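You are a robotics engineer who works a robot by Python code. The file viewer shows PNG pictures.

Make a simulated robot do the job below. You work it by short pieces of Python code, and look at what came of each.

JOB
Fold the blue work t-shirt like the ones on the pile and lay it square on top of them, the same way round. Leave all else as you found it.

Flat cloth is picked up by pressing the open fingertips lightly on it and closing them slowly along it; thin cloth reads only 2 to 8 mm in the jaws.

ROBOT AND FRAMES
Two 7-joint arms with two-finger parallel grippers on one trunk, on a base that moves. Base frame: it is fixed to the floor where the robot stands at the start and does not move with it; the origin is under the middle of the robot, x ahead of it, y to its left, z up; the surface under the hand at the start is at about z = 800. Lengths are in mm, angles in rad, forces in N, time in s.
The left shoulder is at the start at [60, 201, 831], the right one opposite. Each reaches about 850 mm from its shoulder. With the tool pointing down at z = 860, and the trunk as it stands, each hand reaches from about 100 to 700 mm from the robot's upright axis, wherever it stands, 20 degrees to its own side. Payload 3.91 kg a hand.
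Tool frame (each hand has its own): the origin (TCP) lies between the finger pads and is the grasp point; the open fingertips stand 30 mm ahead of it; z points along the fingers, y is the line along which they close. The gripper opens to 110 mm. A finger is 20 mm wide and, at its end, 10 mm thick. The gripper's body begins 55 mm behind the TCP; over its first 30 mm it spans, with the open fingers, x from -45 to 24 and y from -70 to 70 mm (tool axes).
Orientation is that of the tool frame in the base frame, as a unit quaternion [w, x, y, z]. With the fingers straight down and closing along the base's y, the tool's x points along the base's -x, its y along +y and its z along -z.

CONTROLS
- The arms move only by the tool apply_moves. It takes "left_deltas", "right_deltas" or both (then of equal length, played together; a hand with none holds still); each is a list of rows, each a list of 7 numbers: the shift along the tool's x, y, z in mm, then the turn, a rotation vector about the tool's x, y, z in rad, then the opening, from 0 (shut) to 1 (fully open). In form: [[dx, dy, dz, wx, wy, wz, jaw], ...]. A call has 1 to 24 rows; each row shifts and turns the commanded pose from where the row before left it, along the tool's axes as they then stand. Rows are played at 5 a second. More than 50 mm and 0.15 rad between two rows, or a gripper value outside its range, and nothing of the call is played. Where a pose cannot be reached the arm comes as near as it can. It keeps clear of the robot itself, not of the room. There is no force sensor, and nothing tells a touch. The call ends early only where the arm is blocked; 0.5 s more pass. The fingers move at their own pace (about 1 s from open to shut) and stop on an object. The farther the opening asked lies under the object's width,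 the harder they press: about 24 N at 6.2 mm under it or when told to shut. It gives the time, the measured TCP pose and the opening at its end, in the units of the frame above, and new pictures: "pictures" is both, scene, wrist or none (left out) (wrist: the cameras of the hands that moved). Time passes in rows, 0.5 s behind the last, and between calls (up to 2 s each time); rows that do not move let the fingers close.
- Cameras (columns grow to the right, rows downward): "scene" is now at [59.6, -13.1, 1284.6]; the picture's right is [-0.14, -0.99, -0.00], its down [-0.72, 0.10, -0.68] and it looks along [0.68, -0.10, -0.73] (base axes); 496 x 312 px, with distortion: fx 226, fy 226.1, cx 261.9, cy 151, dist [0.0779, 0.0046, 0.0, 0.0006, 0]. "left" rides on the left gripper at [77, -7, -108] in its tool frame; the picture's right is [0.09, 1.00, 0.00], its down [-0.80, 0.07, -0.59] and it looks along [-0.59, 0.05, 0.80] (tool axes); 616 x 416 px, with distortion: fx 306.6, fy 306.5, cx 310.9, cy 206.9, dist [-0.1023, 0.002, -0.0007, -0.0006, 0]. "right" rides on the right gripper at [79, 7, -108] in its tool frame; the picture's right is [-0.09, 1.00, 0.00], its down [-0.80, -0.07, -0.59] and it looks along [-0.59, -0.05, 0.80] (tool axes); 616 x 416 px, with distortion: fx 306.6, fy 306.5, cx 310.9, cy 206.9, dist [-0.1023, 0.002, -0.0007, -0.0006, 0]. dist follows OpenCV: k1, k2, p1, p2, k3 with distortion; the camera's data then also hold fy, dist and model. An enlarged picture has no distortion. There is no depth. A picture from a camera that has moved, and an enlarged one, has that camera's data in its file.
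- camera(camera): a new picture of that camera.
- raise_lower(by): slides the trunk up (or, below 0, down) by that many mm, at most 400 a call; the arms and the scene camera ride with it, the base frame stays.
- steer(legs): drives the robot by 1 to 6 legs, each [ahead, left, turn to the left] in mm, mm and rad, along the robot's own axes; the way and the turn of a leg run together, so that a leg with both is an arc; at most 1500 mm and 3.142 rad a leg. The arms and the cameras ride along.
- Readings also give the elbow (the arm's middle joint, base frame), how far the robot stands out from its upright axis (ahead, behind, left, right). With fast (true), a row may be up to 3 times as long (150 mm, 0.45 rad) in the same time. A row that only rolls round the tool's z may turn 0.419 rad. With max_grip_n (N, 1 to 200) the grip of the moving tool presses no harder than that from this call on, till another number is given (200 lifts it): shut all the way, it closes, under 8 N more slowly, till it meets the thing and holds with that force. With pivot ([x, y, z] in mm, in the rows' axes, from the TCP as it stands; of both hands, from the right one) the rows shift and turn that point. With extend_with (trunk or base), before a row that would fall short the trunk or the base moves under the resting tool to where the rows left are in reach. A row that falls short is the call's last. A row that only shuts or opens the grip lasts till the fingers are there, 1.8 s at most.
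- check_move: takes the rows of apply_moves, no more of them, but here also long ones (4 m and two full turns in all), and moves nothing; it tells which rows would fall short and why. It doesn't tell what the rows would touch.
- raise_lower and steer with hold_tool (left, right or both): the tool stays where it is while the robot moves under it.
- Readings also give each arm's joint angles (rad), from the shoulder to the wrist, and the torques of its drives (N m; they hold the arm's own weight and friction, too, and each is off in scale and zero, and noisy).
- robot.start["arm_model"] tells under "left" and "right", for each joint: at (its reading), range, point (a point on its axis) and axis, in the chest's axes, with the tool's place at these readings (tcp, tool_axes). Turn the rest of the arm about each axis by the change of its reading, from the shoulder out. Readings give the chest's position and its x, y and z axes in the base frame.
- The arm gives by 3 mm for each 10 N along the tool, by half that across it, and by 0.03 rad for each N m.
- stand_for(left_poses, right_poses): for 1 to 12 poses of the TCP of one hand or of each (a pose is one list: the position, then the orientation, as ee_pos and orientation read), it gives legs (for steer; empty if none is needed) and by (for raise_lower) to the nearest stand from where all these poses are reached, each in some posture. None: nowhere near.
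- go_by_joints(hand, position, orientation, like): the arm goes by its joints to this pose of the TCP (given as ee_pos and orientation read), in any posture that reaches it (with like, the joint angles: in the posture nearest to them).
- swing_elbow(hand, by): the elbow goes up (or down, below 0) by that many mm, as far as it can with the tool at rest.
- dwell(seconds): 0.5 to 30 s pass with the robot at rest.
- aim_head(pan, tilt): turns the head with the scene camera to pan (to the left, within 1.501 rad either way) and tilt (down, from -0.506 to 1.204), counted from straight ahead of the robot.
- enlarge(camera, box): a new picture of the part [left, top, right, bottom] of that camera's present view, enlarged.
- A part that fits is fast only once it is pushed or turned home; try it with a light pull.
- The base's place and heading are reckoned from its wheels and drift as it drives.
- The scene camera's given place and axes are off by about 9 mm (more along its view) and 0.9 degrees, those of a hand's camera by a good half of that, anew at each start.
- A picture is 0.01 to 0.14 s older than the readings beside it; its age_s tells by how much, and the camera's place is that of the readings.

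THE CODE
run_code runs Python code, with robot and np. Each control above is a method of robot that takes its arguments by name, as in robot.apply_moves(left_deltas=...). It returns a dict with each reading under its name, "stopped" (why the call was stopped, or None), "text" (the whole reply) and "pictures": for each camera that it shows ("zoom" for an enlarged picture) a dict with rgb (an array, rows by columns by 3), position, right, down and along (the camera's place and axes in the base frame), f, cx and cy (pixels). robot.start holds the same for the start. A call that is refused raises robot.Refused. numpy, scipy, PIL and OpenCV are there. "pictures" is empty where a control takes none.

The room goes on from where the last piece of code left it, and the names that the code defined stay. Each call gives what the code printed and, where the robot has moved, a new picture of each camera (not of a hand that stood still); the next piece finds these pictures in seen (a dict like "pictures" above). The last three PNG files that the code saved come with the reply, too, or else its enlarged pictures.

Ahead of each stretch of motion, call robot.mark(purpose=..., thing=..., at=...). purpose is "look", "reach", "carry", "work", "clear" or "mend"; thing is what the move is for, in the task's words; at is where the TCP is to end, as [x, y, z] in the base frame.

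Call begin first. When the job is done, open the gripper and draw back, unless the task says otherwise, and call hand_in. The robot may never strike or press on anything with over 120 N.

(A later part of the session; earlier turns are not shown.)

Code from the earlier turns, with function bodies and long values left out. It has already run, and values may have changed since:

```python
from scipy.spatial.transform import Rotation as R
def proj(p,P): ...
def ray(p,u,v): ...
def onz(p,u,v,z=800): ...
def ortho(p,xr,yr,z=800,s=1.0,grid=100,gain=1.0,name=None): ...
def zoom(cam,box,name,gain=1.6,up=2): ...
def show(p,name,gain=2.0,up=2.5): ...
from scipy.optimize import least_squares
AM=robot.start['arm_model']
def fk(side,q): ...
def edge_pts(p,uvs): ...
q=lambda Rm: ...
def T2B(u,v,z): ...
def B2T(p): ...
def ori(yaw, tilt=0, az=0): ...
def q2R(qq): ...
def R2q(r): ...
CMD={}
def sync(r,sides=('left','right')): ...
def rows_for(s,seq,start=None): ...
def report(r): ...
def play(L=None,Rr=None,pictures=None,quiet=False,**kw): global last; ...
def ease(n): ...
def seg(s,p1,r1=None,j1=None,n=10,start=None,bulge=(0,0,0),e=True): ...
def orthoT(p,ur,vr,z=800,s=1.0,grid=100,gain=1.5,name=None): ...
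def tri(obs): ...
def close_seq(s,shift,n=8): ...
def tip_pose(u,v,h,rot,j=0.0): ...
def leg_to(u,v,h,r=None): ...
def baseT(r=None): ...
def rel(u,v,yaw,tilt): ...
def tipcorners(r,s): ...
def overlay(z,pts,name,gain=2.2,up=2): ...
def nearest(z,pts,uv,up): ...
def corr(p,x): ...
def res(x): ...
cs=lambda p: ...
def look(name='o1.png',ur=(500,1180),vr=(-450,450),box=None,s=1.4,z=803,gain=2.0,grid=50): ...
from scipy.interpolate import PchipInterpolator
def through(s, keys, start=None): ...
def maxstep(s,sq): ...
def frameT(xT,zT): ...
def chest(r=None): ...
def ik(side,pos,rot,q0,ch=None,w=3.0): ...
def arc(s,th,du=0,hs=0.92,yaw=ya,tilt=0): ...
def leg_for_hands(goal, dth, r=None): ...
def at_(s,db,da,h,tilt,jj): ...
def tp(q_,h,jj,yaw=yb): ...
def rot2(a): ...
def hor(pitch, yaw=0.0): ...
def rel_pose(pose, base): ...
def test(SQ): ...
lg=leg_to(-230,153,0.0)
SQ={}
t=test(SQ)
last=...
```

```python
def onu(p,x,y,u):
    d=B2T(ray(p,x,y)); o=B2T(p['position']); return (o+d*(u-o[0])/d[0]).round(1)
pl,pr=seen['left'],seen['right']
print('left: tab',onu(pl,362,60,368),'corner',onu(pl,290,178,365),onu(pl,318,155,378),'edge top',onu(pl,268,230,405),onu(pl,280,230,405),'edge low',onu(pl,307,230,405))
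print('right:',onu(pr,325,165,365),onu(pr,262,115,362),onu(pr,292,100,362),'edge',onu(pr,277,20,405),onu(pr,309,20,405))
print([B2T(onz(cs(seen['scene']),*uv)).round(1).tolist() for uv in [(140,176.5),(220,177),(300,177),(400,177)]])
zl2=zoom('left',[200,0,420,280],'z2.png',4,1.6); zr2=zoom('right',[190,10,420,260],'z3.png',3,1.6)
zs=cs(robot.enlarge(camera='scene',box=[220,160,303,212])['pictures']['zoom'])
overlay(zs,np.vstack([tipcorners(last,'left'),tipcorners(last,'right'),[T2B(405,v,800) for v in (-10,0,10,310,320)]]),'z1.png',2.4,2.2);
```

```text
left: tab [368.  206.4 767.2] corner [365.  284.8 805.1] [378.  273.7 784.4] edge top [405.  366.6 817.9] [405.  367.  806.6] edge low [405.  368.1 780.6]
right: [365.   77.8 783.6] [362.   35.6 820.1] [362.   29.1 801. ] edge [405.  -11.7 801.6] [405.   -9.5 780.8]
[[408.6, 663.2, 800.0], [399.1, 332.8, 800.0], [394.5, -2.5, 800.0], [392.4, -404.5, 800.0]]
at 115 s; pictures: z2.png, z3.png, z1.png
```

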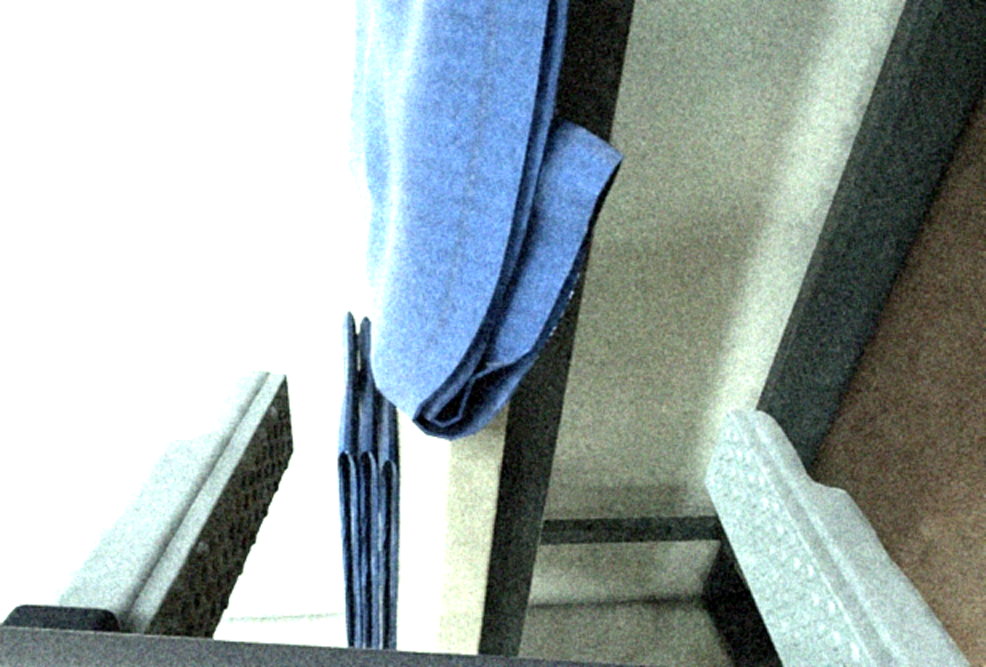

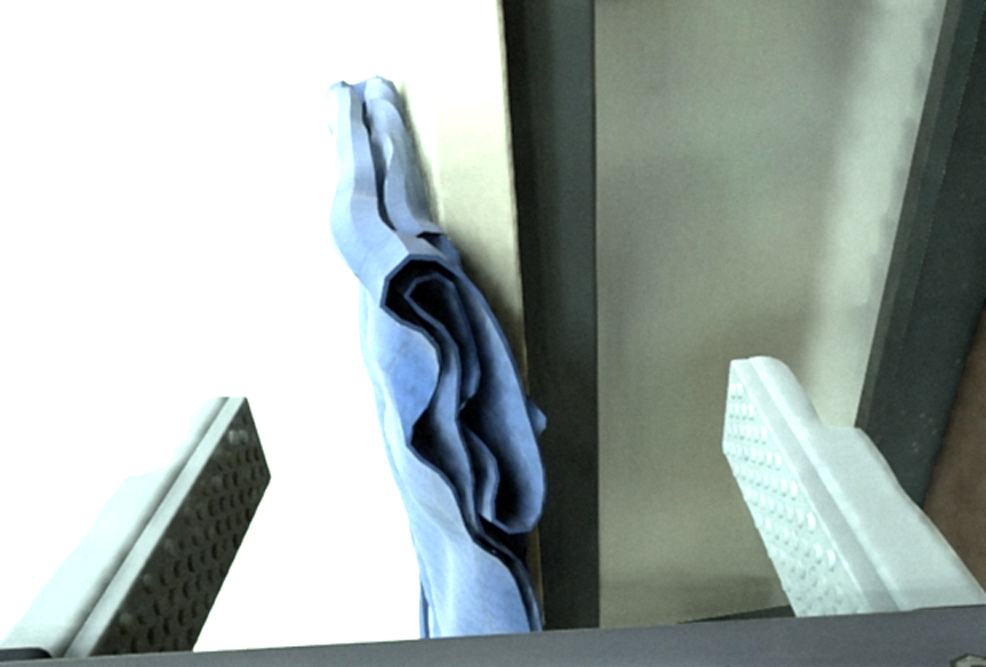

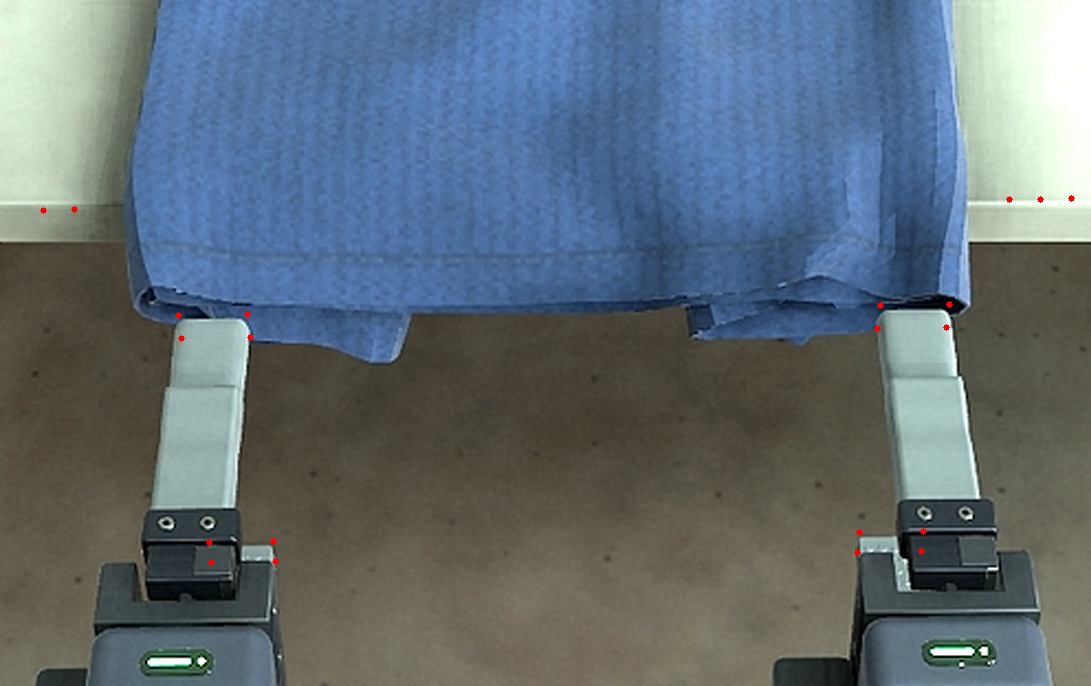

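```python
last=robot.swing_elbow(hand='right',by=80); report(last); print(last['text'][-300:])
```

```text
left T [289.3 254.6 803.3] err [-0.7 -0.4  0.3] rot 0.004 w 93.9 q [0.152, 1.627, 0.099, 1.82, -0.084, -1.726, 1.094] tq [-3.96, -12.03, 1.79, 0.71, -0.83, -1.43, 0.13] elb [ 174.  396. 1099.]
right T [289.7  51.3 803.8] err [-0.3 -0.7  0.8] rot 0.004 w 93.9 q [-0.496, 1.735, -0.428, 1.817, 0.485, -1.576, -1.351] tq [-5.18, -15.48, -1.73, 0.54, 0.16, -1.29, 0.08] elb [ 132.  120. 1136.]
stopped None base [-182.1, 199.3, -0.212] chest [-182.0, 198.1, 1133.8] t 116.0
 1136.0]
trunk travel left (down, up): [-577.0, 13.0]
robot x, y, heading: [-182.1, 199.3, -0.212]
stands out: [550.0, 290.0, 310.0, 300.0]
chest position: [-182.0, 198.1, 1133.8]
chest axes: [[0.9771, -0.2126, -0.0023], [0.2126, 0.9771, -0.0004], [0.0023, -0.0001, 1.0]]
head pan, tilt: [0.0, 0.852]
at 116 s; pictures: scene
```

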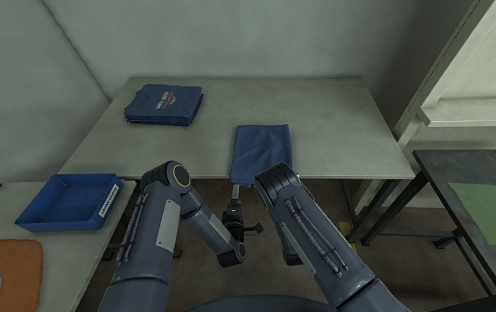

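```python
zP=look('o1.png',(650,1060),(440,900),z=857,s=2.2,box=[115,75,212,136])
zleg=cs(robot.enlarge(camera='scene',box=[130,215,215,268])['pictures']['zoom']); orthoT(zleg,(150,500),(550,900),z=0,s=2,grid=50,gain=3,name='o2.png')
LEAN=-0.25
def hold(pitch,yaw=0.0):
    # grip frame: yawed by LEAN in the plane of the cloth, the cloth pitched down by pitch, then turned by yaw
    return R.from_rotvec([0,0,yaw])*R.from_rotvec(T2B(0,1,0)*pitch)*hor(0,LEAN)
def pair(mid,z,pitch,yaw,jaw=0.0,half=94.5):
    out={}
    for s,sg in (('left',1),('right',-1)):
        q_=np.array(mid)+rot2(yaw)@np.array([0,sg*half]); rr=hold(pitch,yaw)
        out[s]=(T2B(q_[0],q_[1],z)-rr.apply([0,0,30]),rr,jaw)
    return out
F=(350,345,1.047); yF=np.pi/2-0.04
def chain(F,pstart=1.57,pend=1.6):
    ks=[pair((400,151.5),806,0.05,0),pair((405,151.5),920,0.5,0),pair((425,151.5),1080,0.95,0),pair((420,140),1190,1.2,0)]
    rel=[pair((850,485),1195,pstart,yF),pair((856,650),1060,(pstart+pend)/2,yF),pair((862,800),872,pend,yF),pair((862,825),890,pend,yF)]
    return {s:[k[s] for k in ks]+[rel_pose(k[s],F) for k in rel] for s in CMD}
for F_ in (F,(335,360,1.15)):
  for ps,pe in ((1.57,1.57),(1.8,1.7)):
    print(F_,ps,pe,[l[:200] for l in test(chain(F_,ps,pe)).split('\n')])
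```

```text
(350, 345, 1.047) 1.57 1.57 ['left hand would fall short: row 5, 6, 7, 8 (row 5: the arm would meet the other arm; short by 360.0 mm and 0.454 rad; another posture of the arm reaches the last pose; with extend_with the robot looks']
(350, 345, 1.047) 1.8 1.7 ['left hand would fall short: row 5 (row 5: the arm would meet the other arm; short by 26.0 mm and 0.035 rad; another posture of the arm reaches the last pose; with extend_with the robot looks for a pla', 'right hand would fall short: row 8 (row 8: joint 4 at its end (1 is at the shoulder); short by 7.0 mm and 0.0 rad; no clear posture reaches the last pose from here; it does with the base 100.0 mm ahea']
(335, 360, 1.15) 1.57 1.57 ['left hand would fall short: row 5, 6, 7, 8 (row 5: the arm would meet the other arm; short by 423.0 mm and 0.419 rad; the last pose is in reach with the trunk moved by -50.0 mm; with extend_with the r']
(335, 360, 1.15) 1.8 1.7 ['left hand would fall short: row 5, 6, 7, 8 (row 5: the arm would meet the other arm; short by 417.0 mm and 0.541 rad; no clear posture reaches the last pose from here; it does with the base 100.0 mm a']
at 116 s; pictures: scene, o1.png, o2.png
```

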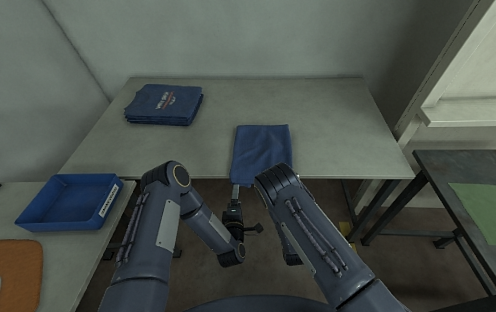

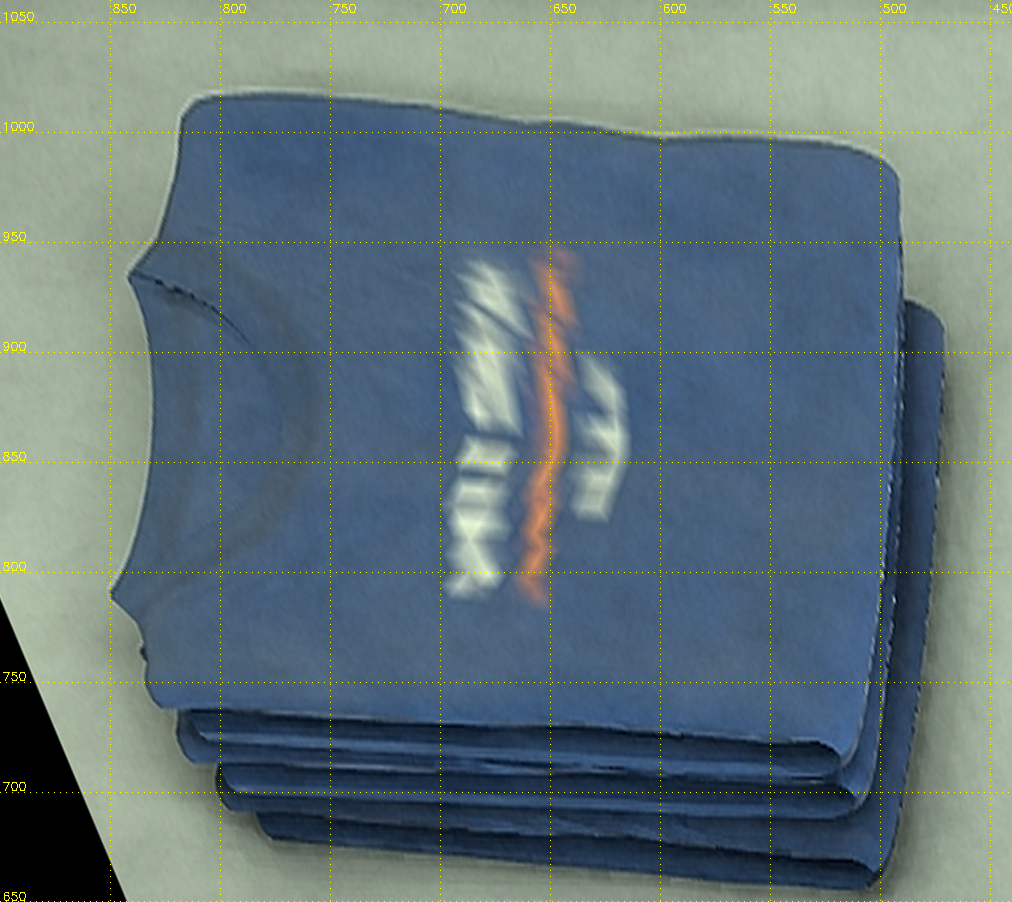

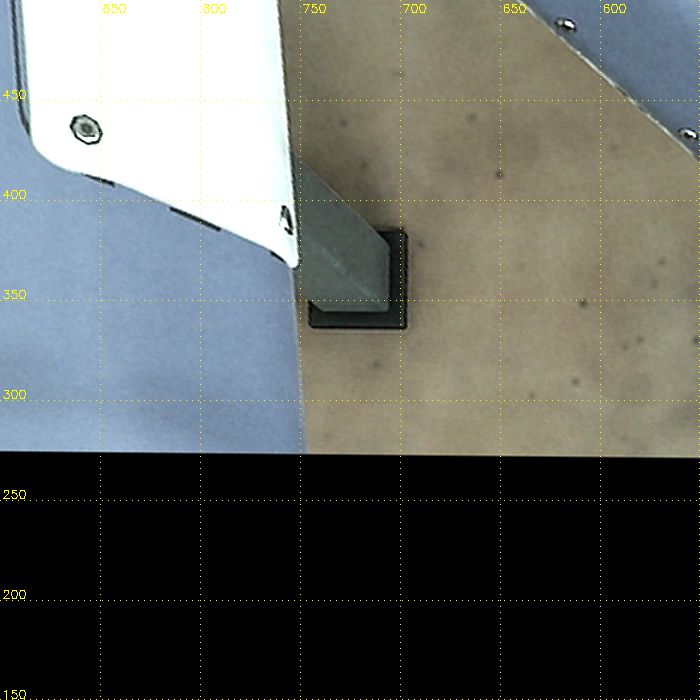

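```python
def swivel(side,q):
    _,_,pts=fk(side,q); Sd,E,Wr=pts[1],pts[3],pts[5]; n=(Wr-Sd)/np.linalg.norm(Wr-Sd); up=np.array([0,0,1.])-n*n[2]; up/=np.linalg.norm(up)
    out=np.cross(up,n)*(1 if side=='left' else -1); e=E-Sd; return np.arctan2(e@out,e@up)
def ik2(side,pos,rot,sw,q0,ch=None):
    cp,ca=ch or chest(); p=ca.T@(pos-cp); Rt=ca.T@rot.as_matrix(); rg=np.array(AM[side]['range'])
    def f(q):
        a,b,_=fk(side,q); return np.concatenate([a-p,300*R.from_matrix(b@Rt.T).as_rotvec(),[50*(swivel(side,q)-sw)]])
    s=least_squares(f,np.clip(q0,rg[:,0]+.02,rg[:,1]-.02),bounds=(rg[:,0]+.01,rg[:,1]-.01)); return s.x,np.abs(f(s.x)).max()
qr=np.array(last['right_joint angles']); ql=np.array(last['left_joint angles']); print(swivel('right',qr),swivel('left',ql))
pre=pair((335,151.5),797,0.08,0,0.85); cp,ca=chest()
for sw in (0.4,0.7):
    q1,e=ik2('right',pre['right'][0],pre['right'][1],sw,qr); print(sw,q1.round(2),e)
    for t in np.linspace(0,1,5):
        a,b,pts=fk('right',qr+(q1-qr)*t); print('  ',B2T(cp+ca@a).round(),B2T(ca@b[:,2]).round(2),'wrist',B2T(cp+ca@pts[5]).round(),'elbow',B2T(cp+ca@pts[3]).round())
q1,e=ik2('left',pre['left'][0],pre['left'][1],0.4,ql); print(q1.round(2),e)
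```

```text
-0.1846168725644099 0.7024896167785658
0.4 [-0.23  1.72 -0.06  1.63  0.5  -1.73 -1.78] 3.637978807091713e-12
   [289.  52. 805.] [ 0.99 -0.   -0.15] wrist [ 86.  52. 835.] elbow [ 133.  121. 1136.]
   [290.  59. 799.] [ 0.99 -0.05 -0.13] wrist [ 87.  68. 826.] elbow [ 143.  102. 1131.]
   [294.  64. 796.] [ 0.99 -0.1  -0.11] wrist [ 91.  85. 819.] elbow [ 151.   82. 1125.]
   [299.  66. 796.] [ 0.98 -0.17 -0.09] wrist [ 98. 100. 816.] elbow [ 159.   62. 1119.]
   [306.  64. 799.] [ 0.97 -0.25 -0.08] wrist [108. 115. 815.] elbow [ 164.   42. 1113.]
0.7 [-0.02  1.72  0.12  1.63  0.26 -1.82 -1.99] 2.2737367544323206e-13
   [289.  52. 805.] [ 0.99 -0.   -0.15] wrist [ 86.  52. 835.] elbow [ 133.  121. 1136.]
   [284.  63. 789.] [ 0.99 -0.03 -0.15] wrist [ 81.  69. 821.] elbow [ 150.   87. 1125.]
   [285.  71. 784.] [ 0.99 -0.07 -0.14] wrist [ 82.  87. 813.] elbow [ 162.   51. 1113.]
   [293.  73. 788.] [ 0.98 -0.15 -0.11] wrist [ 91. 103. 811.] elbow [ 169.   14. 1100.]
   [306.  64. 799.] [ 0.97 -0.25 -0.08] wrist [108. 115. 815.] elbow [ 172.  -23. 1087.]
[ 0.12  1.61 -0.09  1.74 -0.33 -1.64  1.27] 1.7053025658242404e-13
at 116 s; pictures: none, as the robot has not moved
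```

```python
robot.mark(purpose='reach',thing='folded blue work t-shirt: overhanging open end',at=pre['left'][0].tolist())
r=play(seg('left',pre['left'][0],pre['left'][1],0.85,n=4),quiet=True)
q1,e=ik2('right',pre['right'][0],pre['right'][1],0.65,qr)
last=robot.go_by_joints(hand='right',position=pre['right'][0].tolist(),orientation=R2q(pre['right'][1]),like=q1.tolist()); sync(last,('right',)); report(last)
def chain(F,pstart=1.57,pend=1.6):
    ks=[pair((400,151.5),806,0.05,0),pair((405,151.5),920,0.5,0),pair((425,151.5),1080,0.95,0),pair((420,140),1190,1.2,0)]
    rel=[pair((858,485),1195,pstart,yF),pair((866,650),1060,(pstart+pend)/2,yF),pair((874,800),872,pend,yF),pair((875,825),890,pend,yF)]
    return {s:[k[s] for k in ks]+[rel_pose(k[s],F) for k in rel] for s in CMD}
for F_ in ((355,345,1.047),(385,345,0.85)):
  for ps,pe in ((1.57,1.57),(1.8,1.6)):
    print(F_,ps,pe,[l[:170] for l in test(chain(F_,ps,pe)).split('\n')])
```

```text
left T [304.4 253.4 798.9] err [-1.6 -0.  -0.4] rot 0.007 w 93.9 q [0.161, 1.602, -0.056, 1.756, -0.365, -1.634, 1.222] tq [-4.68, -13.71, 1.49, 0.66, -0.53, -1.5, 0.02] elb [ 174.  401. 1105.]
right T [306.3  64.1 798.8] err [0. 0. 0.] rot 0.0 w 93.9 q [-0.093, 1.717, 0.061, 1.628, 0.347, -1.798, -1.916] tq [-5.71, -17.2, 2.3, 0.61, -0.5, -1.4, 0.02] elb [ 170.   -2. 1097.]
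stopped None base [-182.1, 199.3, -0.212] chest [-181.9, 198.1, 1132.9] t 118.8
(355, 345, 1.047) 1.57 1.57 ['left hand would fall short: row 5, 6, 7, 8 (row 5: the arm would meet the other arm; short by 361.0 mm and 0.454 rad; another posture of the arm reaches the last pose; wi']
(355, 345, 1.047) 1.8 1.6 ['left hand would fall short: row 5, 6, 7, 8 (row 5: the arm would meet the other arm; short by 356.0 mm and 0.593 rad; another posture of the arm reaches the last pose; wi']
(385, 345, 0.85) 1.57 1.57 ['right hand would fall short: row 8 (row 8: joint 4 at its end (1 is at the shoulder); short by 12.0 mm and 0.0 rad; no clear posture reaches the last pose from here; it d']
(385, 345, 0.85) 1.8 1.6 ['right hand would fall short: row 8 (row 8: joint 4 at its end (1 is at the shoulder); short by 22.0 mm and 0.0 rad; no clear posture reaches the last pose from here; it d']
at 119 s; pictures: scene, right, left
```

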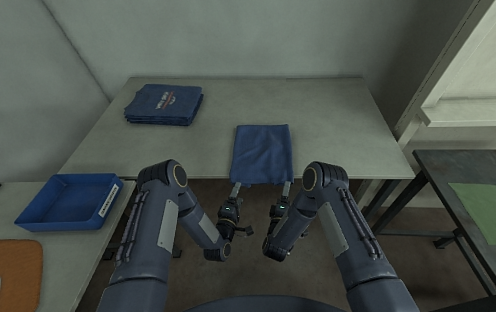

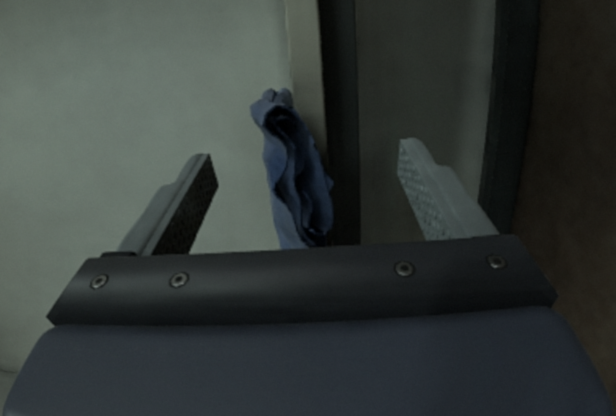

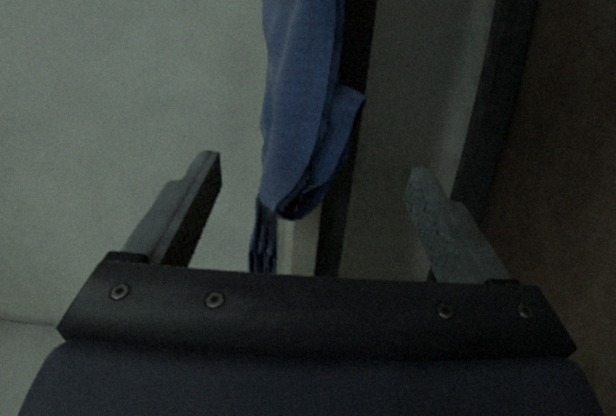

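```python
def gp(s,u,z,jj,pitch=0.05):
    v={'left':246,'right':57}[s]; rr=hold(pitch); return (T2B(u,v,z)-rr.apply([0,0,30]),rr,jj)
U={'left':402,'right':399}
SQ={s:through(s,[(5,gp(s,U[s],795,0.85))]) for s in U}
t=test(SQ); print(t)
robot.mark(purpose='reach',thing='folded blue work t-shirt: overhanging open end',at=gp('left',402,806,0)[0].tolist())
if t.startswith('every'):
    for s in U: SQ[s]+=[gp(s,U[s],795+11*f,0.85*(1-f)) for f in np.linspace(0.1,1,10)]+[gp(s,U[s],806,0.0)]*2
    r=play(SQ['left'],SQ['right'])
    zl2=zoom('left',[200,0,420,270],'z2.png',4,1.6); zr2=zoom('right',[190,10,420,260],'z3.png',3,1.6)
    z1=zoom('scene',[220,155,303,207],'z1.png',2.4,2.2)
```

```text
every row is in reach
left T [372.  253.6 807.7] err [-0.9  0.2  0.2] rot 0.005 w 8.4 q [0.143, 1.573, -0.038, 1.571, -0.361, -1.463, 1.281] tq [-4.78, -14.57, 1.32, -0.35, -0.55, -1.36, 0.08] elb [ 175.  399. 1116.]
right T [369.1  64.7 807.8] err [-0.9  0.3  0.3] rot 0.008 w 6.8 q [-0.094, 1.684, 0.045, 1.466, 0.328, -1.63, -1.969] tq [-5.8, -17.57, 2.19, -0.44, -0.45, -1.14, 0.03] elb [ 172.   -6. 1108.]
stopped None base [-182.1, 199.3, -0.212] chest [-181.7, 198.0, 1132.6] t 122.4
at 122 s; pictures: scene, right, left, z2.png, z3.png, z1.png
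```

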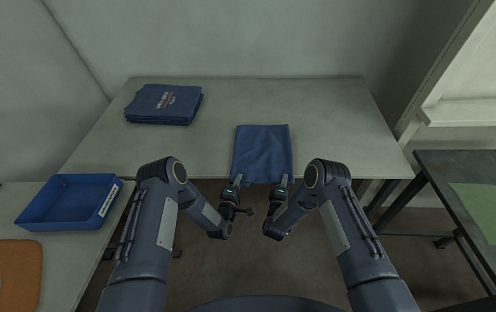

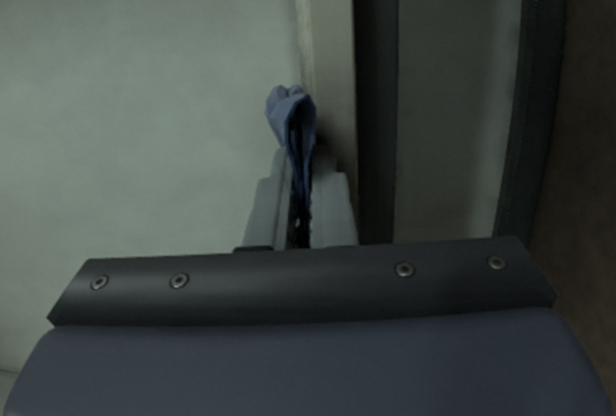

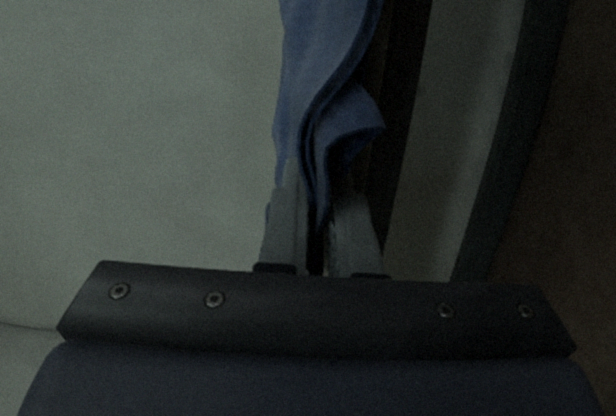

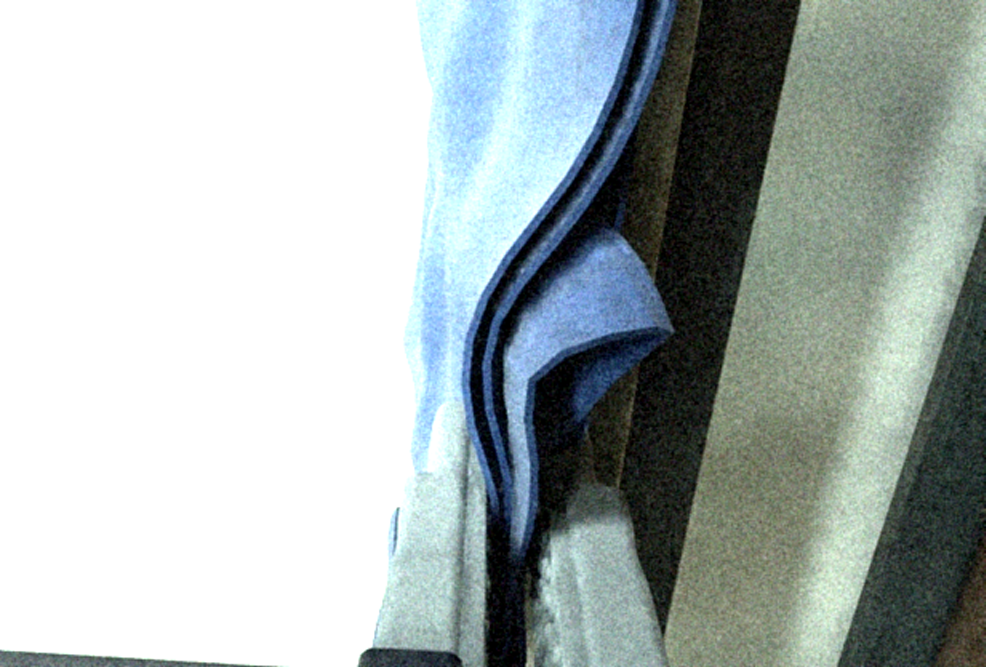

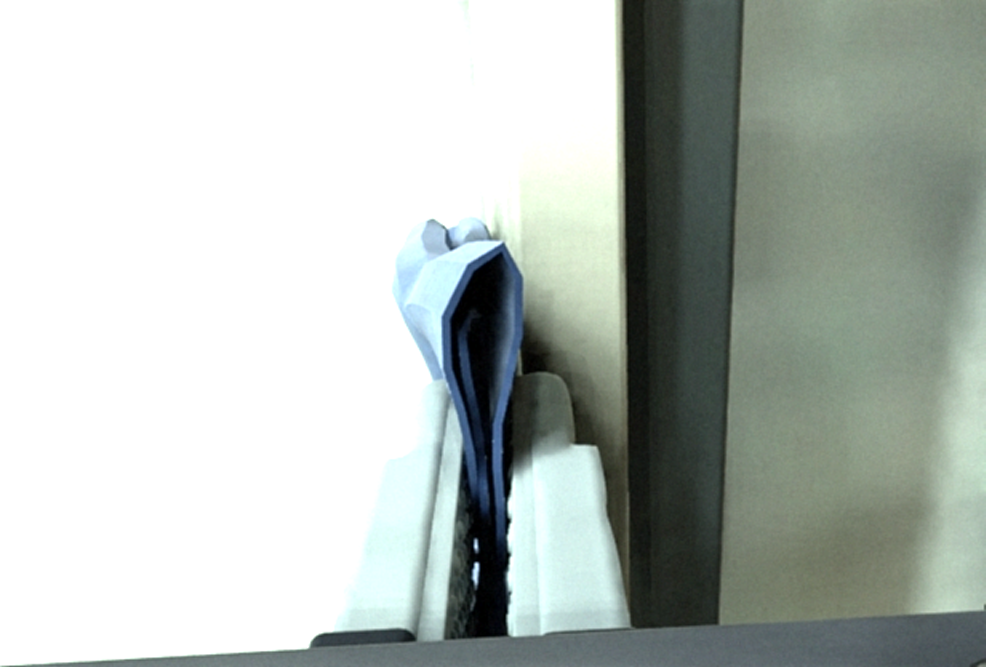

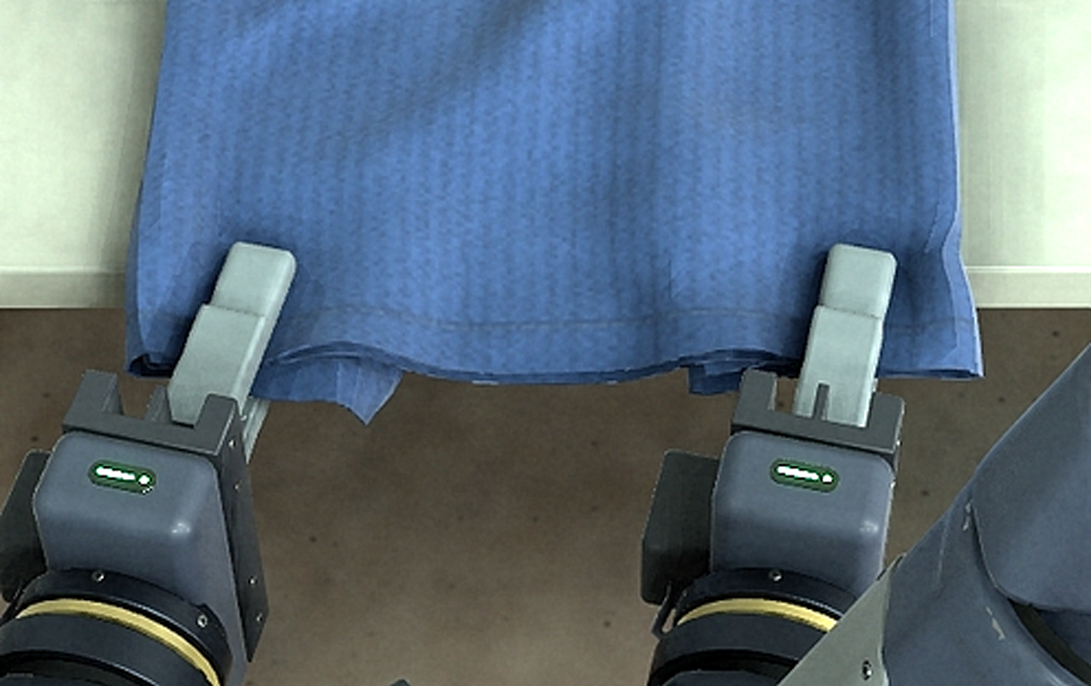

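```python
def pairseq(keys):
    # keys: (row, mid_u, mid_v, z, pitch, yaw, jaw); smooth in these numbers, both hands rigid
    K=np.array(keys,float); f=PchipInterpolator(K[:,0],K[:,1:]); out={'left':[],'right':[]}
    for i in range(1,int(K[-1,0])+1):
        u,v,z,p,y,jj=f(i); pr=pair((u,v),z,p,y,float(np.clip(jj,0,1)))
        for s in out: out[s].append(pr[s])
    return out
SQ=pairseq([(0,400.5,151.5,806,0.05,0,0),(2,399,151.5,830,0.12,0,0),(7,412,151.5,940,0.55,0,0)])
t=test(SQ); print(t,maxstep('left',SQ['left']))
robot.mark(purpose='carry',thing='folded blue work t-shirt: to the pile',at=T2B(790,800,900).tolist())
if t.startswith('every'):
    r=play(SQ['left'],SQ['right'])
    z1=zoom('scene',[200,110,330,192],'z1.png',2.4,2.2)
```

```text
every row is in reach (np.float64(31.3), np.float64(0.116))
left T [386.5 253.6 955.4] err [-0.7  0.1  0.2] rot 0.005 w 8.4 q [-0.028, 0.911, 0.038, 1.874, 0.009, -0.623, 1.278] tq [-4.33, -14.4, 1.64, -3.59, -0.52, -1.26, 0.05] elb [ 107.  419. 1330.]
right T [386.5  65.  955.5] err [-0.7  0.6  0.3] rot 0.006 w 6.8 q [-0.141, 1.066, 0.248, 1.749, 0.869, -1.079, -2.525] tq [-5.45, -17.03, 3.38, -2.96, -0.85, -0.98, 0.08] elb [ 130.  -65. 1301.]
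stopped None base [-182.1, 199.3, -0.212] chest [-182.0, 197.9, 1132.8] t 124.3
at 124 s; pictures: scene, right, left, z1.png
```

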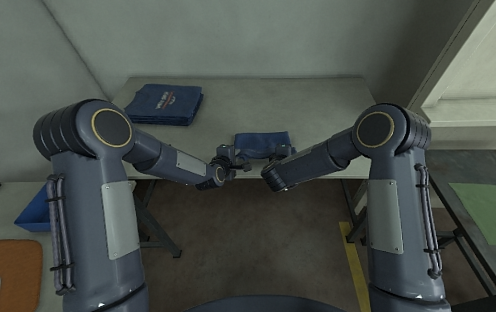

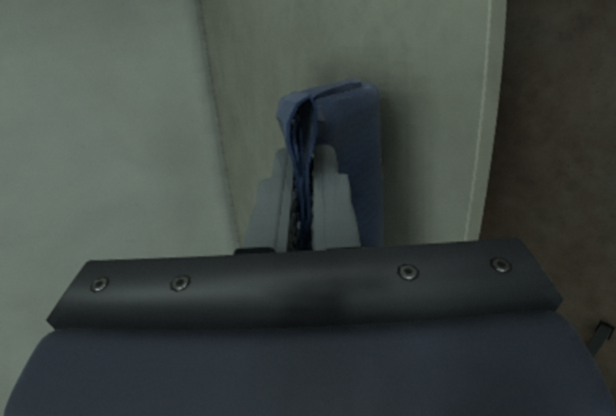

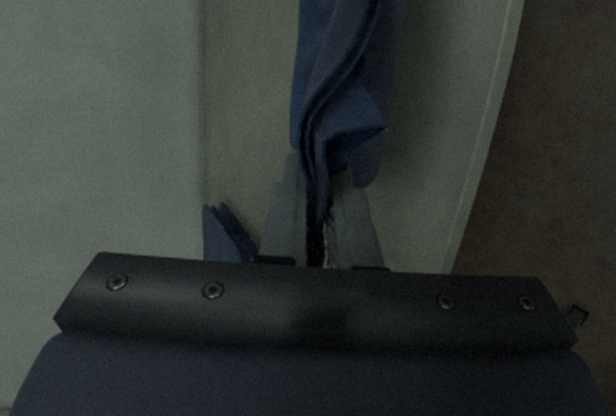

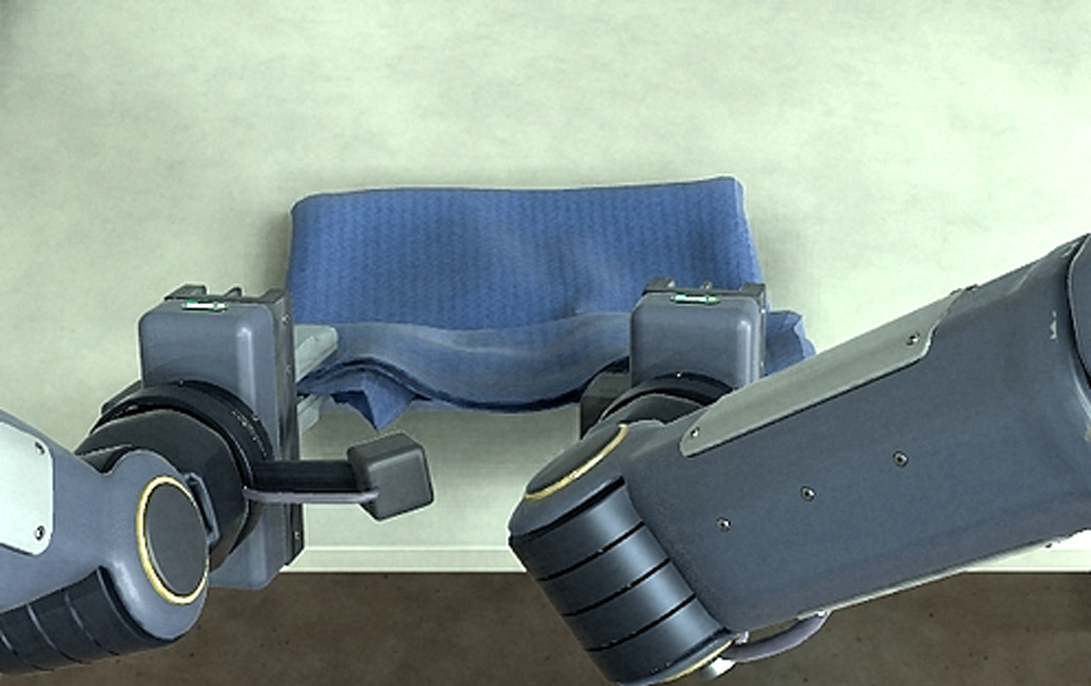

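```python
F=(385,345,0.85)
def relT(mid,yaw,base):
    (cu,cv),ch=baseT(); d=rot2(ch-base[2])@(np.array(mid)-np.array(base[:2])); return cu+d[0],cv+d[1],yaw+ch-base[2]
hu,hv,hy=relT((858,478),yF,F); print(hu,hv,hy)
rc=robot.check_move(left_deltas=[[0,0,0,0,0,0,0.0]]); print(rc.keys())
def tail(F):
    rel=[pair((866,650),1060,1.57,yF),pair((873,800),872,1.57,yF)]
    return {s:[rel_pose(k[s],F) for k in rel] for s in CMD}
cands={
 'a':[(0,412,151.5,940,0.55,0,0),(6,425,140,1100,0.95,0.05,0),(11,405,90,1195,1.2,0.25,0),(22,hu,hv,1200,1.57,hy,0)],
 'b':[(0,412,151.5,940,0.55,0,0),(6,430,135,1100,0.7,0.15,0),(12,400,50,1195,0.8,0.55,0),(22,hu,hv,1200,1.57,hy,0)],
 'c':[(0,412,151.5,940,0.55,0,0),(6,420,151,1100,1.15,0.0,0),(11,400,120,1195,1.5,0.1,0),(22,hu,hv,1200,1.57,hy,0)]}
for k,keys in cands.items():
    SQ=pairseq(keys); tl_=tail(F); print(k,maxstep('left',SQ['left']),maxstep('right',SQ['right']),[l[:200] for l in test({s:SQ[s]+tl_[s] for s in SQ}).split('\n')])
    for s in ('left','right'):
        q_=np.array(last[s+'_joint angles']); sw=swivel(s,q_); out=[]
        for i,(p,rr,_) in enumerate(SQ[s]):
            q_,e=ik(s,p,rr,q_,w=5.0); out.append(q_[4:].round(1).tolist()+[round(swivel(s,q_),1),round(e)])
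        print('  ',s,out[2::3])
```

```text
191.54928695235225 -112.03498153639893 0.6757963267948967
dict_keys(['stopped', 'text', 'every row is in reach', 'pictures'])
a (np.float64(40.8), np.float64(0.074)) (np.float64(33.6), np.float64(0.074)) ['left hand would fall short: row 16, 17, 18, 19 (row 16: the arm would meet the other arm; short by 12.0 mm and 0.017 rad; another posture of the arm reaches the last pose; with extend_with the robot l']
   left [[0.3, -0.0, 1.3, np.float64(0.2), 0], [0.2, 0.5, 1.5, np.float64(0.0), 0], [0.2, 0.9, 1.8, np.float64(-0.1), 0], [0.2, 1.1, 2.1, np.float64(-0.1), 0], [0.2, 1.2, 2.3, np.float64(-0.2), 0], [0.2, 1.3, 2.6, np.float64(-0.2), 0], [0.3, 1.3, 2.9, np.float64(-0.3), 0]]
   right [[1.5, -0.6, -3.0, np.float64(0.2), 9], [1.6, -0.5, -3.0, np.float64(0.1), 78], [0.8, 1.2, -1.9, np.float64(-1.0), 0], [0.8, 1.3, -2.1, np.float64(-0.9), 0], [0.7, 1.4, -2.3, np.float64(-0.9), 0], [0.6, 1.4, -2.5, np.float64(-0.8), 0], [0.5, 1.3, -2.8, np.float64(-0.7), 0]]
b (np.float64(32.6), np.float64(0.112)) (np.float64(32.9), np.float64(0.112)) ['left hand would fall short: row 11, 12, 13, 14, 15, 18, 22 (row 11: the arm would meet the other arm; short by 22.0 mm and 0.052 rad; another posture of the arm reaches the last pose; with extend_with']
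   left [[0.3, -0.3, 1.2, np.float64(0.2), 0], [0.6, 0.0, 1.3, np.float64(-0.1), 0], [0.6, 0.4, 1.8, np.float64(-0.6), 0], [0.6, 0.8, 2.2, np.float64(-1.0), 0], [0.6, 1.0, 2.3, np.float64(-1.0), 0], [0.6, 1.3, 2.5, np.float64(-1.0), 0], [0.7, 1.4, 2.6, np.float64(-0.9), 0]]
   right [[1.2, -0.9, -2.9, np.float64(0.6), 0], [1.6, -0.2, -3.0, np.float64(-0.1), 21], [1.1, 0.6, -2.5, np.float64(-0.6), 0], [1.0, 0.8, -2.7, np.float64(-0.5), 0], [0.9, 0.9, -2.7, np.float64(-0.5), 0], [0.7, 1.1, -2.8, np.float64(-0.5), 0], [0.5, 1.3, -2.8, np.float64(-0.6), 0]]
c (np.float64(49.1), np.float64(0.114)) (np.float64(35.6), np.float64(0.114)) ['left hand would fall short: row 17, 18, 19, 20, 21 (row 17: the arm would meet the other arm; short by 8.0 mm and 0.017 rad; another posture of the arm reaches the last pose; with extend_with the robo']
   left [[0.2, 0.2, 1.4, np.float64(0.2), 0], [0.2, 0.8, 1.6, np.float64(0.1), 0], [0.2, 1.4, 1.7, np.float64(0.0), 0], [0.2, 1.5, 1.9, np.float64(0.0), 0], [0.2, 1.4, 2.1, np.float64(0.0), 0], [0.1, 1.3, 2.5, np.float64(0.0), 0], [0.1, 1.3, 2.9, np.float64(-0.1), 0]]
   right [[1.6, -0.7, -3.0, np.float64(0.2), 33], [1.6, -0.9, -3.0, np.float64(0.4), 114], [1.6, -1.8, -3.0, np.float64(1.4), 135], [1.7, -2.0, -3.0, np.float64(1.5), 164], [1.7, -2.0, -3.0, np.float64(1.5), 172], [1.8, -2.0, -3.0, np.float64(1.4), 181], [2.0, -2.0, -3.0, np.float64(1.4), 198]]
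at 125 s; pictures: scene
```

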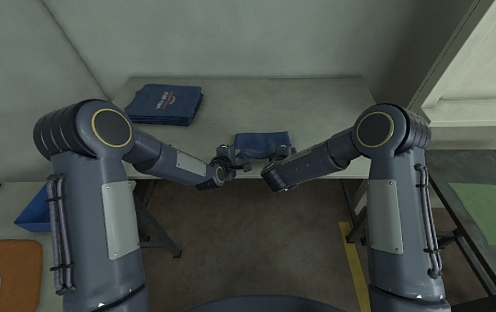

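```python
def segd(a0,a1,b0,b1):
    t=np.linspace(0,1,12)[:,None]; A=a0+(a1-a0)*t; B=b0+(b1-b0)*t
    return np.linalg.norm(A[:,None]-B[None],axis=2).min()
def caps(side,q):
    p,Rm,pts=fk(side,q); z=Rm[:,2]; x=Rm[:,0]
    return [(pts[1],pts[3],62),(pts[3],pts[5],52),(pts[5],p-z*90,50),(p-z*108+x*40,p-z*108+x*85,25)]
def gap(ql,qr): return min(segd(a[0],a[1],b[0],b[1])-a[2]-b[2] for a in caps('left',ql) for b in caps('right',qr))
for nm,k in (('start',pair((858,478),1200,1.57,yF)),('mid',pair((866,650),1060,1.57,yF)),('end',pair((873,800),872,1.57,yF))):
    print(nm); sol={}
    for s,q0 in (('left',[-0.6,0.8,0,1.2,0,1.2,2.3]),('right',[0,0.5,0,1.5,-0.3,1.2,-1.8])):
        p,rr,_=rel_pose(k[s],F); sol[s]={}
        for sw in (-0.6,-0.3,0,0.3,0.6,0.9):
            q_,e=ik2(s,p,rr,sw,np.array(q0)); sol[s][sw]=q_; print('  ',s,sw,q_.round(2),round(e,1))
    print(np.array([[gap(a,b) for b in sol['right'].values()] for a in sol['left'].values()]).round())
```

```text
start
   left -0.6 [-1.59  0.9  -1.08  1.27  0.56  1.35  2.83] 0.0
   left -0.3 [-1.45  0.77 -0.76  1.27  0.29  1.28  2.99] 0.7
   left 0 [-1.43  0.75 -0.71  1.27  0.27  1.27  2.99] 13.6
   left 0.3 [-1.4   0.74 -0.67  1.28  0.24  1.26  2.99] 26.6
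   left 0.6 [-1.36  0.72 -0.62  1.28  0.21  1.25  2.99] 39.6
   left 0.9 [-1.33  0.71 -0.57  1.29  0.19  1.25  2.99] 52.7
   right -0.6 [-0.99  0.74 -1.73  1.45  0.4   1.31 -2.89] 0.0
   right -0.3 [-1.    0.55 -1.5   1.45  0.13  1.26 -2.68] 0.0
   right 0 [-0.91  0.37 -1.19  1.45 -0.16  1.26 -2.46] 0.0
   right 0.3 [-0.48  0.22 -0.54  1.45 -0.43  1.32 -2.26] 0.0
   right 0.6 [ 0.42  0.22  0.57  1.45 -0.68  1.43 -2.08] 0.0
   right 0.9 [ 0.84  0.37  1.2   1.45 -0.91  1.58 -1.93] 0.0
[[-73. -22.  11.  23.  23.  23.]
 [-56. -22.  12.  23.  23.  23.]
 [-51. -18.  15.  24.  24.  24.]
 [-47. -13.  19.  25.  25.  25.]
 [-43.  -9.  22.  26.  26.  26.]
 [-39.  -5.  23.  26.  26.  26.]]
mid
   left -0.6 [-1.23  1.05 -1.1   1.46  0.79  1.08  2.31] 0.0
   left -0.3 [-1.1   0.9  -0.8   1.46  0.47  0.95  2.5 ] 0.0
   left 0 [-0.89  0.79 -0.42  1.46  0.1   0.9   2.75] 0.0
   left 0.3 [-0.64  0.75 -0.03  1.46 -0.25  0.91  2.99] 1.2
   left 0.6 [-0.6   0.75  0.02  1.45 -0.27  0.92  2.99] 14.5
   left 0.9 [-0.56  0.75  0.06  1.45 -0.3   0.93  2.99] 27.7
   right -0.6 [-0.69  1.02 -1.19  1.22  0.44  1.12 -2.53] 0.0
   right -0.3 [-0.58  0.88 -0.88  1.22  0.11  1.07 -2.33] 0.0
   right 0 [-0.41  0.77 -0.51  1.22 -0.22  1.08 -2.13] 0.0
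   right 0.3 [-0.18  0.73 -0.09  1.22 -0.55  1.15 -1.95] 0.0
   right 0.6 [ 0.06  0.75  0.34  1.22 -0.84  1.27 -1.8 ] 0.0
   right 0.9 [ 0.26  0.83  0.73  1.22 -1.11  1.41 -1.7 ] 0.0
[[-39.  16.  23.  23.  23.  23.]
 [-11.  23.  23.  23.  23.  23.]
 [  5.  23.  23.  23.  23.  23.]
 [  5.  23.  23.  23.  23.  23.]
 [  8.  23.  23.  23.  23.  23.]
 [ 12.  24.  24.  24.  24.  24.]]
end
   left -0.6 [-0.72  1.37 -0.95  1.24  1.01  0.88  1.95] 0.0
   left -0.3 [-0.6   1.25 -0.67  1.24  0.66  0.75  2.12] 0.0
   left 0 [-0.45  1.17 -0.37  1.24  0.23  0.67  2.37] 0.0
   left 0.3 [-0.27  1.14 -0.04  1.24 -0.24  0.67  2.66] 0.0
   left 0.6 [-0.09  1.16  0.28  1.24 -0.67  0.75  2.91] 0.0
   left 0.9 [ 0.02  1.2   0.48  1.22 -0.88  0.84  2.99] 5.7
   right -0.6 [-0.29  1.57 -0.94  0.38  0.4   1.21 -2.13] 0.0
   right -0.3 [-0.26  1.53 -0.64  0.38  0.08  1.2  -2.07] 0.0
   right 0 [-0.21  1.5  -0.34  0.38 -0.23  1.2  -2.01] 0.0
   right 0.3 [-0.15  1.49 -0.05  0.38 -0.55  1.23 -1.95] 0.0
   right 0.6 [-0.1   1.5   0.25  0.38 -0.86  1.26 -1.9 ] 0.0
   right 0.9 [-0.05  1.52  0.55  0.38 -1.16  1.31 -1.87] 0.0
[[23. 23. 23. 23. 23. 23.]
 [23. 23. 23. 23. 23. 23.]
 [23. 23. 23. 23. 23. 23.]
 [23. 23. 23. 23. 23. 23.]
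 [23. 23. 23. 23. 23. 23.]
 [22. 22. 22. 22. 22. 22.]]
at 125 s; pictures: none, as the robot has not moved
```

```python
F=(385,335,0.85); hu,hv,hy=relT((858,485),yF,F); print(hu,hv,hy)
S0=(0,412,151.5,940,0.55,0,0)
cands={
 'd':[S0,(6,440,140,1100,0.4,0.1,0),(11,410,40,1195,0.35,0.45,0),(15,330,-50,1200,0.65,0.62,0),(22,hu,hv,1200,1.5,hy,0)],
 'e':[S0,(6,440,140,1100,0.35,0.15,0),(11,390,20,1195,0.25,0.6,0),(15,290,-80,1200,0.6,0.68,0),(22,hu,hv,1200,1.45,hy,0)],
 'f':[S0,(6,440,130,1100,0.5,0.2,0),(11,400,30,1195,0.55,0.6,0),(15,320,-60,1200,0.9,0.68,0),(22,hu,hv,1200,1.57,hy,0)],
 'g':[S0,(6,450,120,1100,0.6,0.1,0),(11,430,0,1195,0.8,0.3,0),(15,380,-90,1200,1.2,0.4,0),(22,hu,hv,1200,1.57,hy,0)],
 'h':[S0,(6,450,100,1100,0.8,0.0,0),(11,430,-20,1195,1.3,0.0,0),(15,360,-100,1200,1.57,0.2,0),(22,hu,hv,1200,1.57,hy,0)]}
for k,keys in cands.items():
    SQ=pairseq(keys); tl_=tail(F); print(k,maxstep('left',SQ['left']),maxstep('right',SQ['right']),[l[:150] for l in test({s:SQ[s]+tl_[s] for s in SQ}).split('\n')])
    for s in ('right',):
        q_=np.array(last[s+'_joint angles']); out=[]
        for i,(p,rr,_) in enumerate(SQ[s]):
            q_,e=ik(s,p,rr,q_,w=5.0); out.append(q_[4:].round(1).tolist()+[float(round(swivel(s,q_),1)),round(e)])
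        print('  ',s,out[3::3])
```

```text
204.3769925266402 -100.87926687083936 0.6757963267948967
d (np.float64(38.5), np.float64(0.147)) (np.float64(32.5), np.float64(0.147)) ['every row is in reach']
   right [[0.9, -1.0, -2.7, 0.5, 0], [0.9, -0.8, -2.8, 0.5, 0], [0.7, -0.3, -2.8, 0.5, 0], [0.5, 0.1, -2.7, 0.5, 0], [0.1, 0.5, -2.5, 0.5, 0], [-0.2, 0.9, -2.3, 0.5, 0], [-0.6, 1.3, -2.1, 0.5, 0]]
e (np.float64(47.2), np.float64(0.14)) (np.float64(39.3), np.float64(0.14)) ['every row is in reach']
   right [[0.8, -1.0, -2.6, 0.5, 0], [0.7, -0.8, -2.6, 0.5, 0], [0.1, -0.3, -2.4, 0.7, 0], [-0.1, 0.1, -2.5, 0.9, 0], [-0.1, 0.5, -2.5, 0.7, 0], [-0.3, 0.9, -2.2, 0.6, 0], [-0.7, 1.4, -2.0, 0.8, 0]]
f (np.float64(40.8), np.float64(0.11)) (np.float64(31.8), np.float64(0.11)) ['every row is in reach']
   right [[1.0, -0.9, -2.8, 0.5, 0], [1.1, -0.5, -3.0, 0.5, 0], [1.0, 0.2, -3.0, 0.2, 0], [0.7, 0.6, -2.8, 0.1, 0], [0.3, 0.8, -2.6, 0.1, 0], [0.0, 1.1, -2.5, 0.1, 0], [-0.1, 1.3, -2.4, -0.0, 0]]
g (np.float64(38.5), np.float64(0.117)) (np.float64(36.3), np.float64(0.117)) ['left hand would fall short: row 10, 11, 12, 13, 14, 15, 16, 17, 18, 19, 20, 21, 22 (row 10: the arm would meet the other arm; short by 12.0 mm and 0.0']
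   right [[1.1, -0.9, -2.9, 0.5, 0], [1.6, -0.2, -3.0, -0.2, 13], [1.0, 0.6, -2.4, -0.6, 0], [0.9, 1.0, -2.5, -0.6, 0], [0.7, 1.3, -2.5, -0.7, 0], [0.6, 1.4, -2.7, -0.7, 0], [0.4, 1.3, -2.8, -0.6, 0]]
h (np.float64(36.3), np.float64(0.114)) (np.float64(36.3), np.float64(0.114)) ['left hand would fall short: row 12, 13, 14 (row 12: joint 4 at its end (1 is at the shoulder); short by 7.0 mm and 0.017 rad; another posture of the a', 'right hand would fall short: row 23, 24 (row 23: the arm would meet the other arm; short by 160.0 mm and 0.0 rad; another posture of the arm reaches t']
   right [[1.5, -0.6, -3.0, 0.2, 5], [1.6, -0.3, -3.0, -0.1, 73], [0.7, 1.3, -1.9, -1.0, 0], [0.7, 1.7, -2.1, -1.0, 0], [0.6, 1.6, -2.4, -0.9, 0], [0.5, 1.5, -2.6, -0.8, 0], [0.4, 1.3, -2.9, -0.6, 0]]
at 125 s; pictures: scene
```

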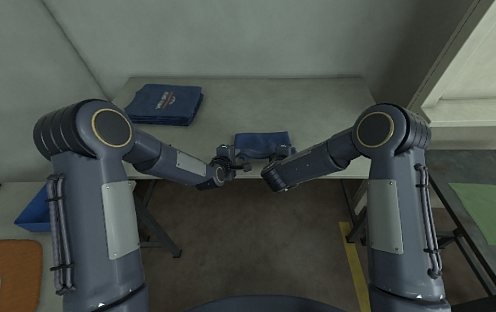

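```python
def tail(F):
    rel=[pair((873,800),872,1.57,yF),pair((874,825),890,1.57,yF)]
    return {s:[rel_pose(k[s],F) for k in rel] for s in CMD}
for F in ((358,350,1.0),(366,345,0.95)):
    hu,hv,hy=relT((858,490),yF,F); print(hu,hv,hy)
    keys=[S0,(6,440,140,1100,0.4,0.1,0),(11,405,35,1195,0.35,0.42,0),(15,315,-65,1200,0.65,min(hy,0.55),0),(22,hu,hv,1200,1.5,hy,0)]
    SQ=pairseq(keys); tl_=tail(F); print(F,maxstep('left',SQ['left']),maxstep('right',SQ['right']),[l[:190] for l in test({s:SQ[s]+tl_[s] for s in SQ}).split('\n')])
    Qs={}
    for s in ('left','right'):
        q_=np.array(last[s+'_joint angles']); out=[]; Qs[s]=[]
        for i,(p,rr,_) in enumerate(SQ[s]):
            q_,e=ik(s,p,rr,q_,w=5.0); out.append(q_[4:].round(1).tolist()+[float(round(swivel(s,q_),1)),round(e)]); Qs[s].append(q_)
        print('  ',s,out[3::3])
    print([round(gap(a,b)) for a,b in zip(Qs['left'],Qs['right'])])
```

```text
167.02678269516338 -189.4286332983822 0.5257963267948966
(358, 350, 1.0) (np.float64(39.3), np.float64(0.147)) (np.float64(33.8), np.float64(0.147)) ['every row is in reach']
   left [[0.2, -0.5, 1.2, 0.3, 0], [0.6, -0.5, 1.0, 0.2, 0], [1.3, -0.8, 0.6, 0.2, 0], [1.7, -1.1, 0.4, 0.2, 0], [2.0, -1.3, 0.3, 0.3, 0], [2.3, -1.4, 0.3, 0.4, 0], [2.6, -1.4, 0.3, 0.5, 0]]
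   right [[0.9, -1.0, -2.7, 0.5, 0], [0.9, -0.8, -2.8, 0.5, 0], [0.7, -0.4, -2.7, 0.5, 0], [0.5, 0.0, -2.7, 0.5, 0], [0.1, 0.5, -2.4, 0.4, 0], [-0.2, 0.9, -2.3, 0.4, 0], [-0.5, 1.3, -2.3, 0.5, 0]]
[23, 23, 23, 23, 23, 23, 23, 23, 23, 23, 23, 23, 23, 23, 23, 23, 23, 23, 23, 23, 23, 23]
183.349001233024 -160.273090409199 0.5757963267948967
(366, 345, 0.95) (np.float64(39.7), np.float64(0.147)) (np.float64(33.5), np.float64(0.147)) ['every row is in reach']
   left [[0.2, -0.5, 1.2, 0.3, 0], [0.6, -0.5, 1.0, 0.2, 0], [1.3, -0.8, 0.6, 0.2, 0], [1.7, -1.1, 0.4, 0.2, 0], [2.0, -1.3, 0.3, 0.3, 0], [2.3, -1.4, 0.3, 0.4, 0], [2.6, -1.4, 0.3, 0.5, 0]]
   right [[0.9, -1.0, -2.7, 0.5, 0], [0.9, -0.8, -2.8, 0.5, 0], [0.7, -0.4, -2.8, 0.5, 0], [0.5, 0.1, -2.7, 0.5, 0], [0.1, 0.5, -2.4, 0.4, 0], [-0.2, 0.9, -2.3, 0.4, 0], [-0.5, 1.3, -2.2, 0.5, 0]]
[23, 23, 23, 23, 23, 23, 23, 23, 23, 23, 23, 23, 23, 23, 23, 23, 23, 23, 23, 23, 23, 23]
at 125 s; pictures: scene
```

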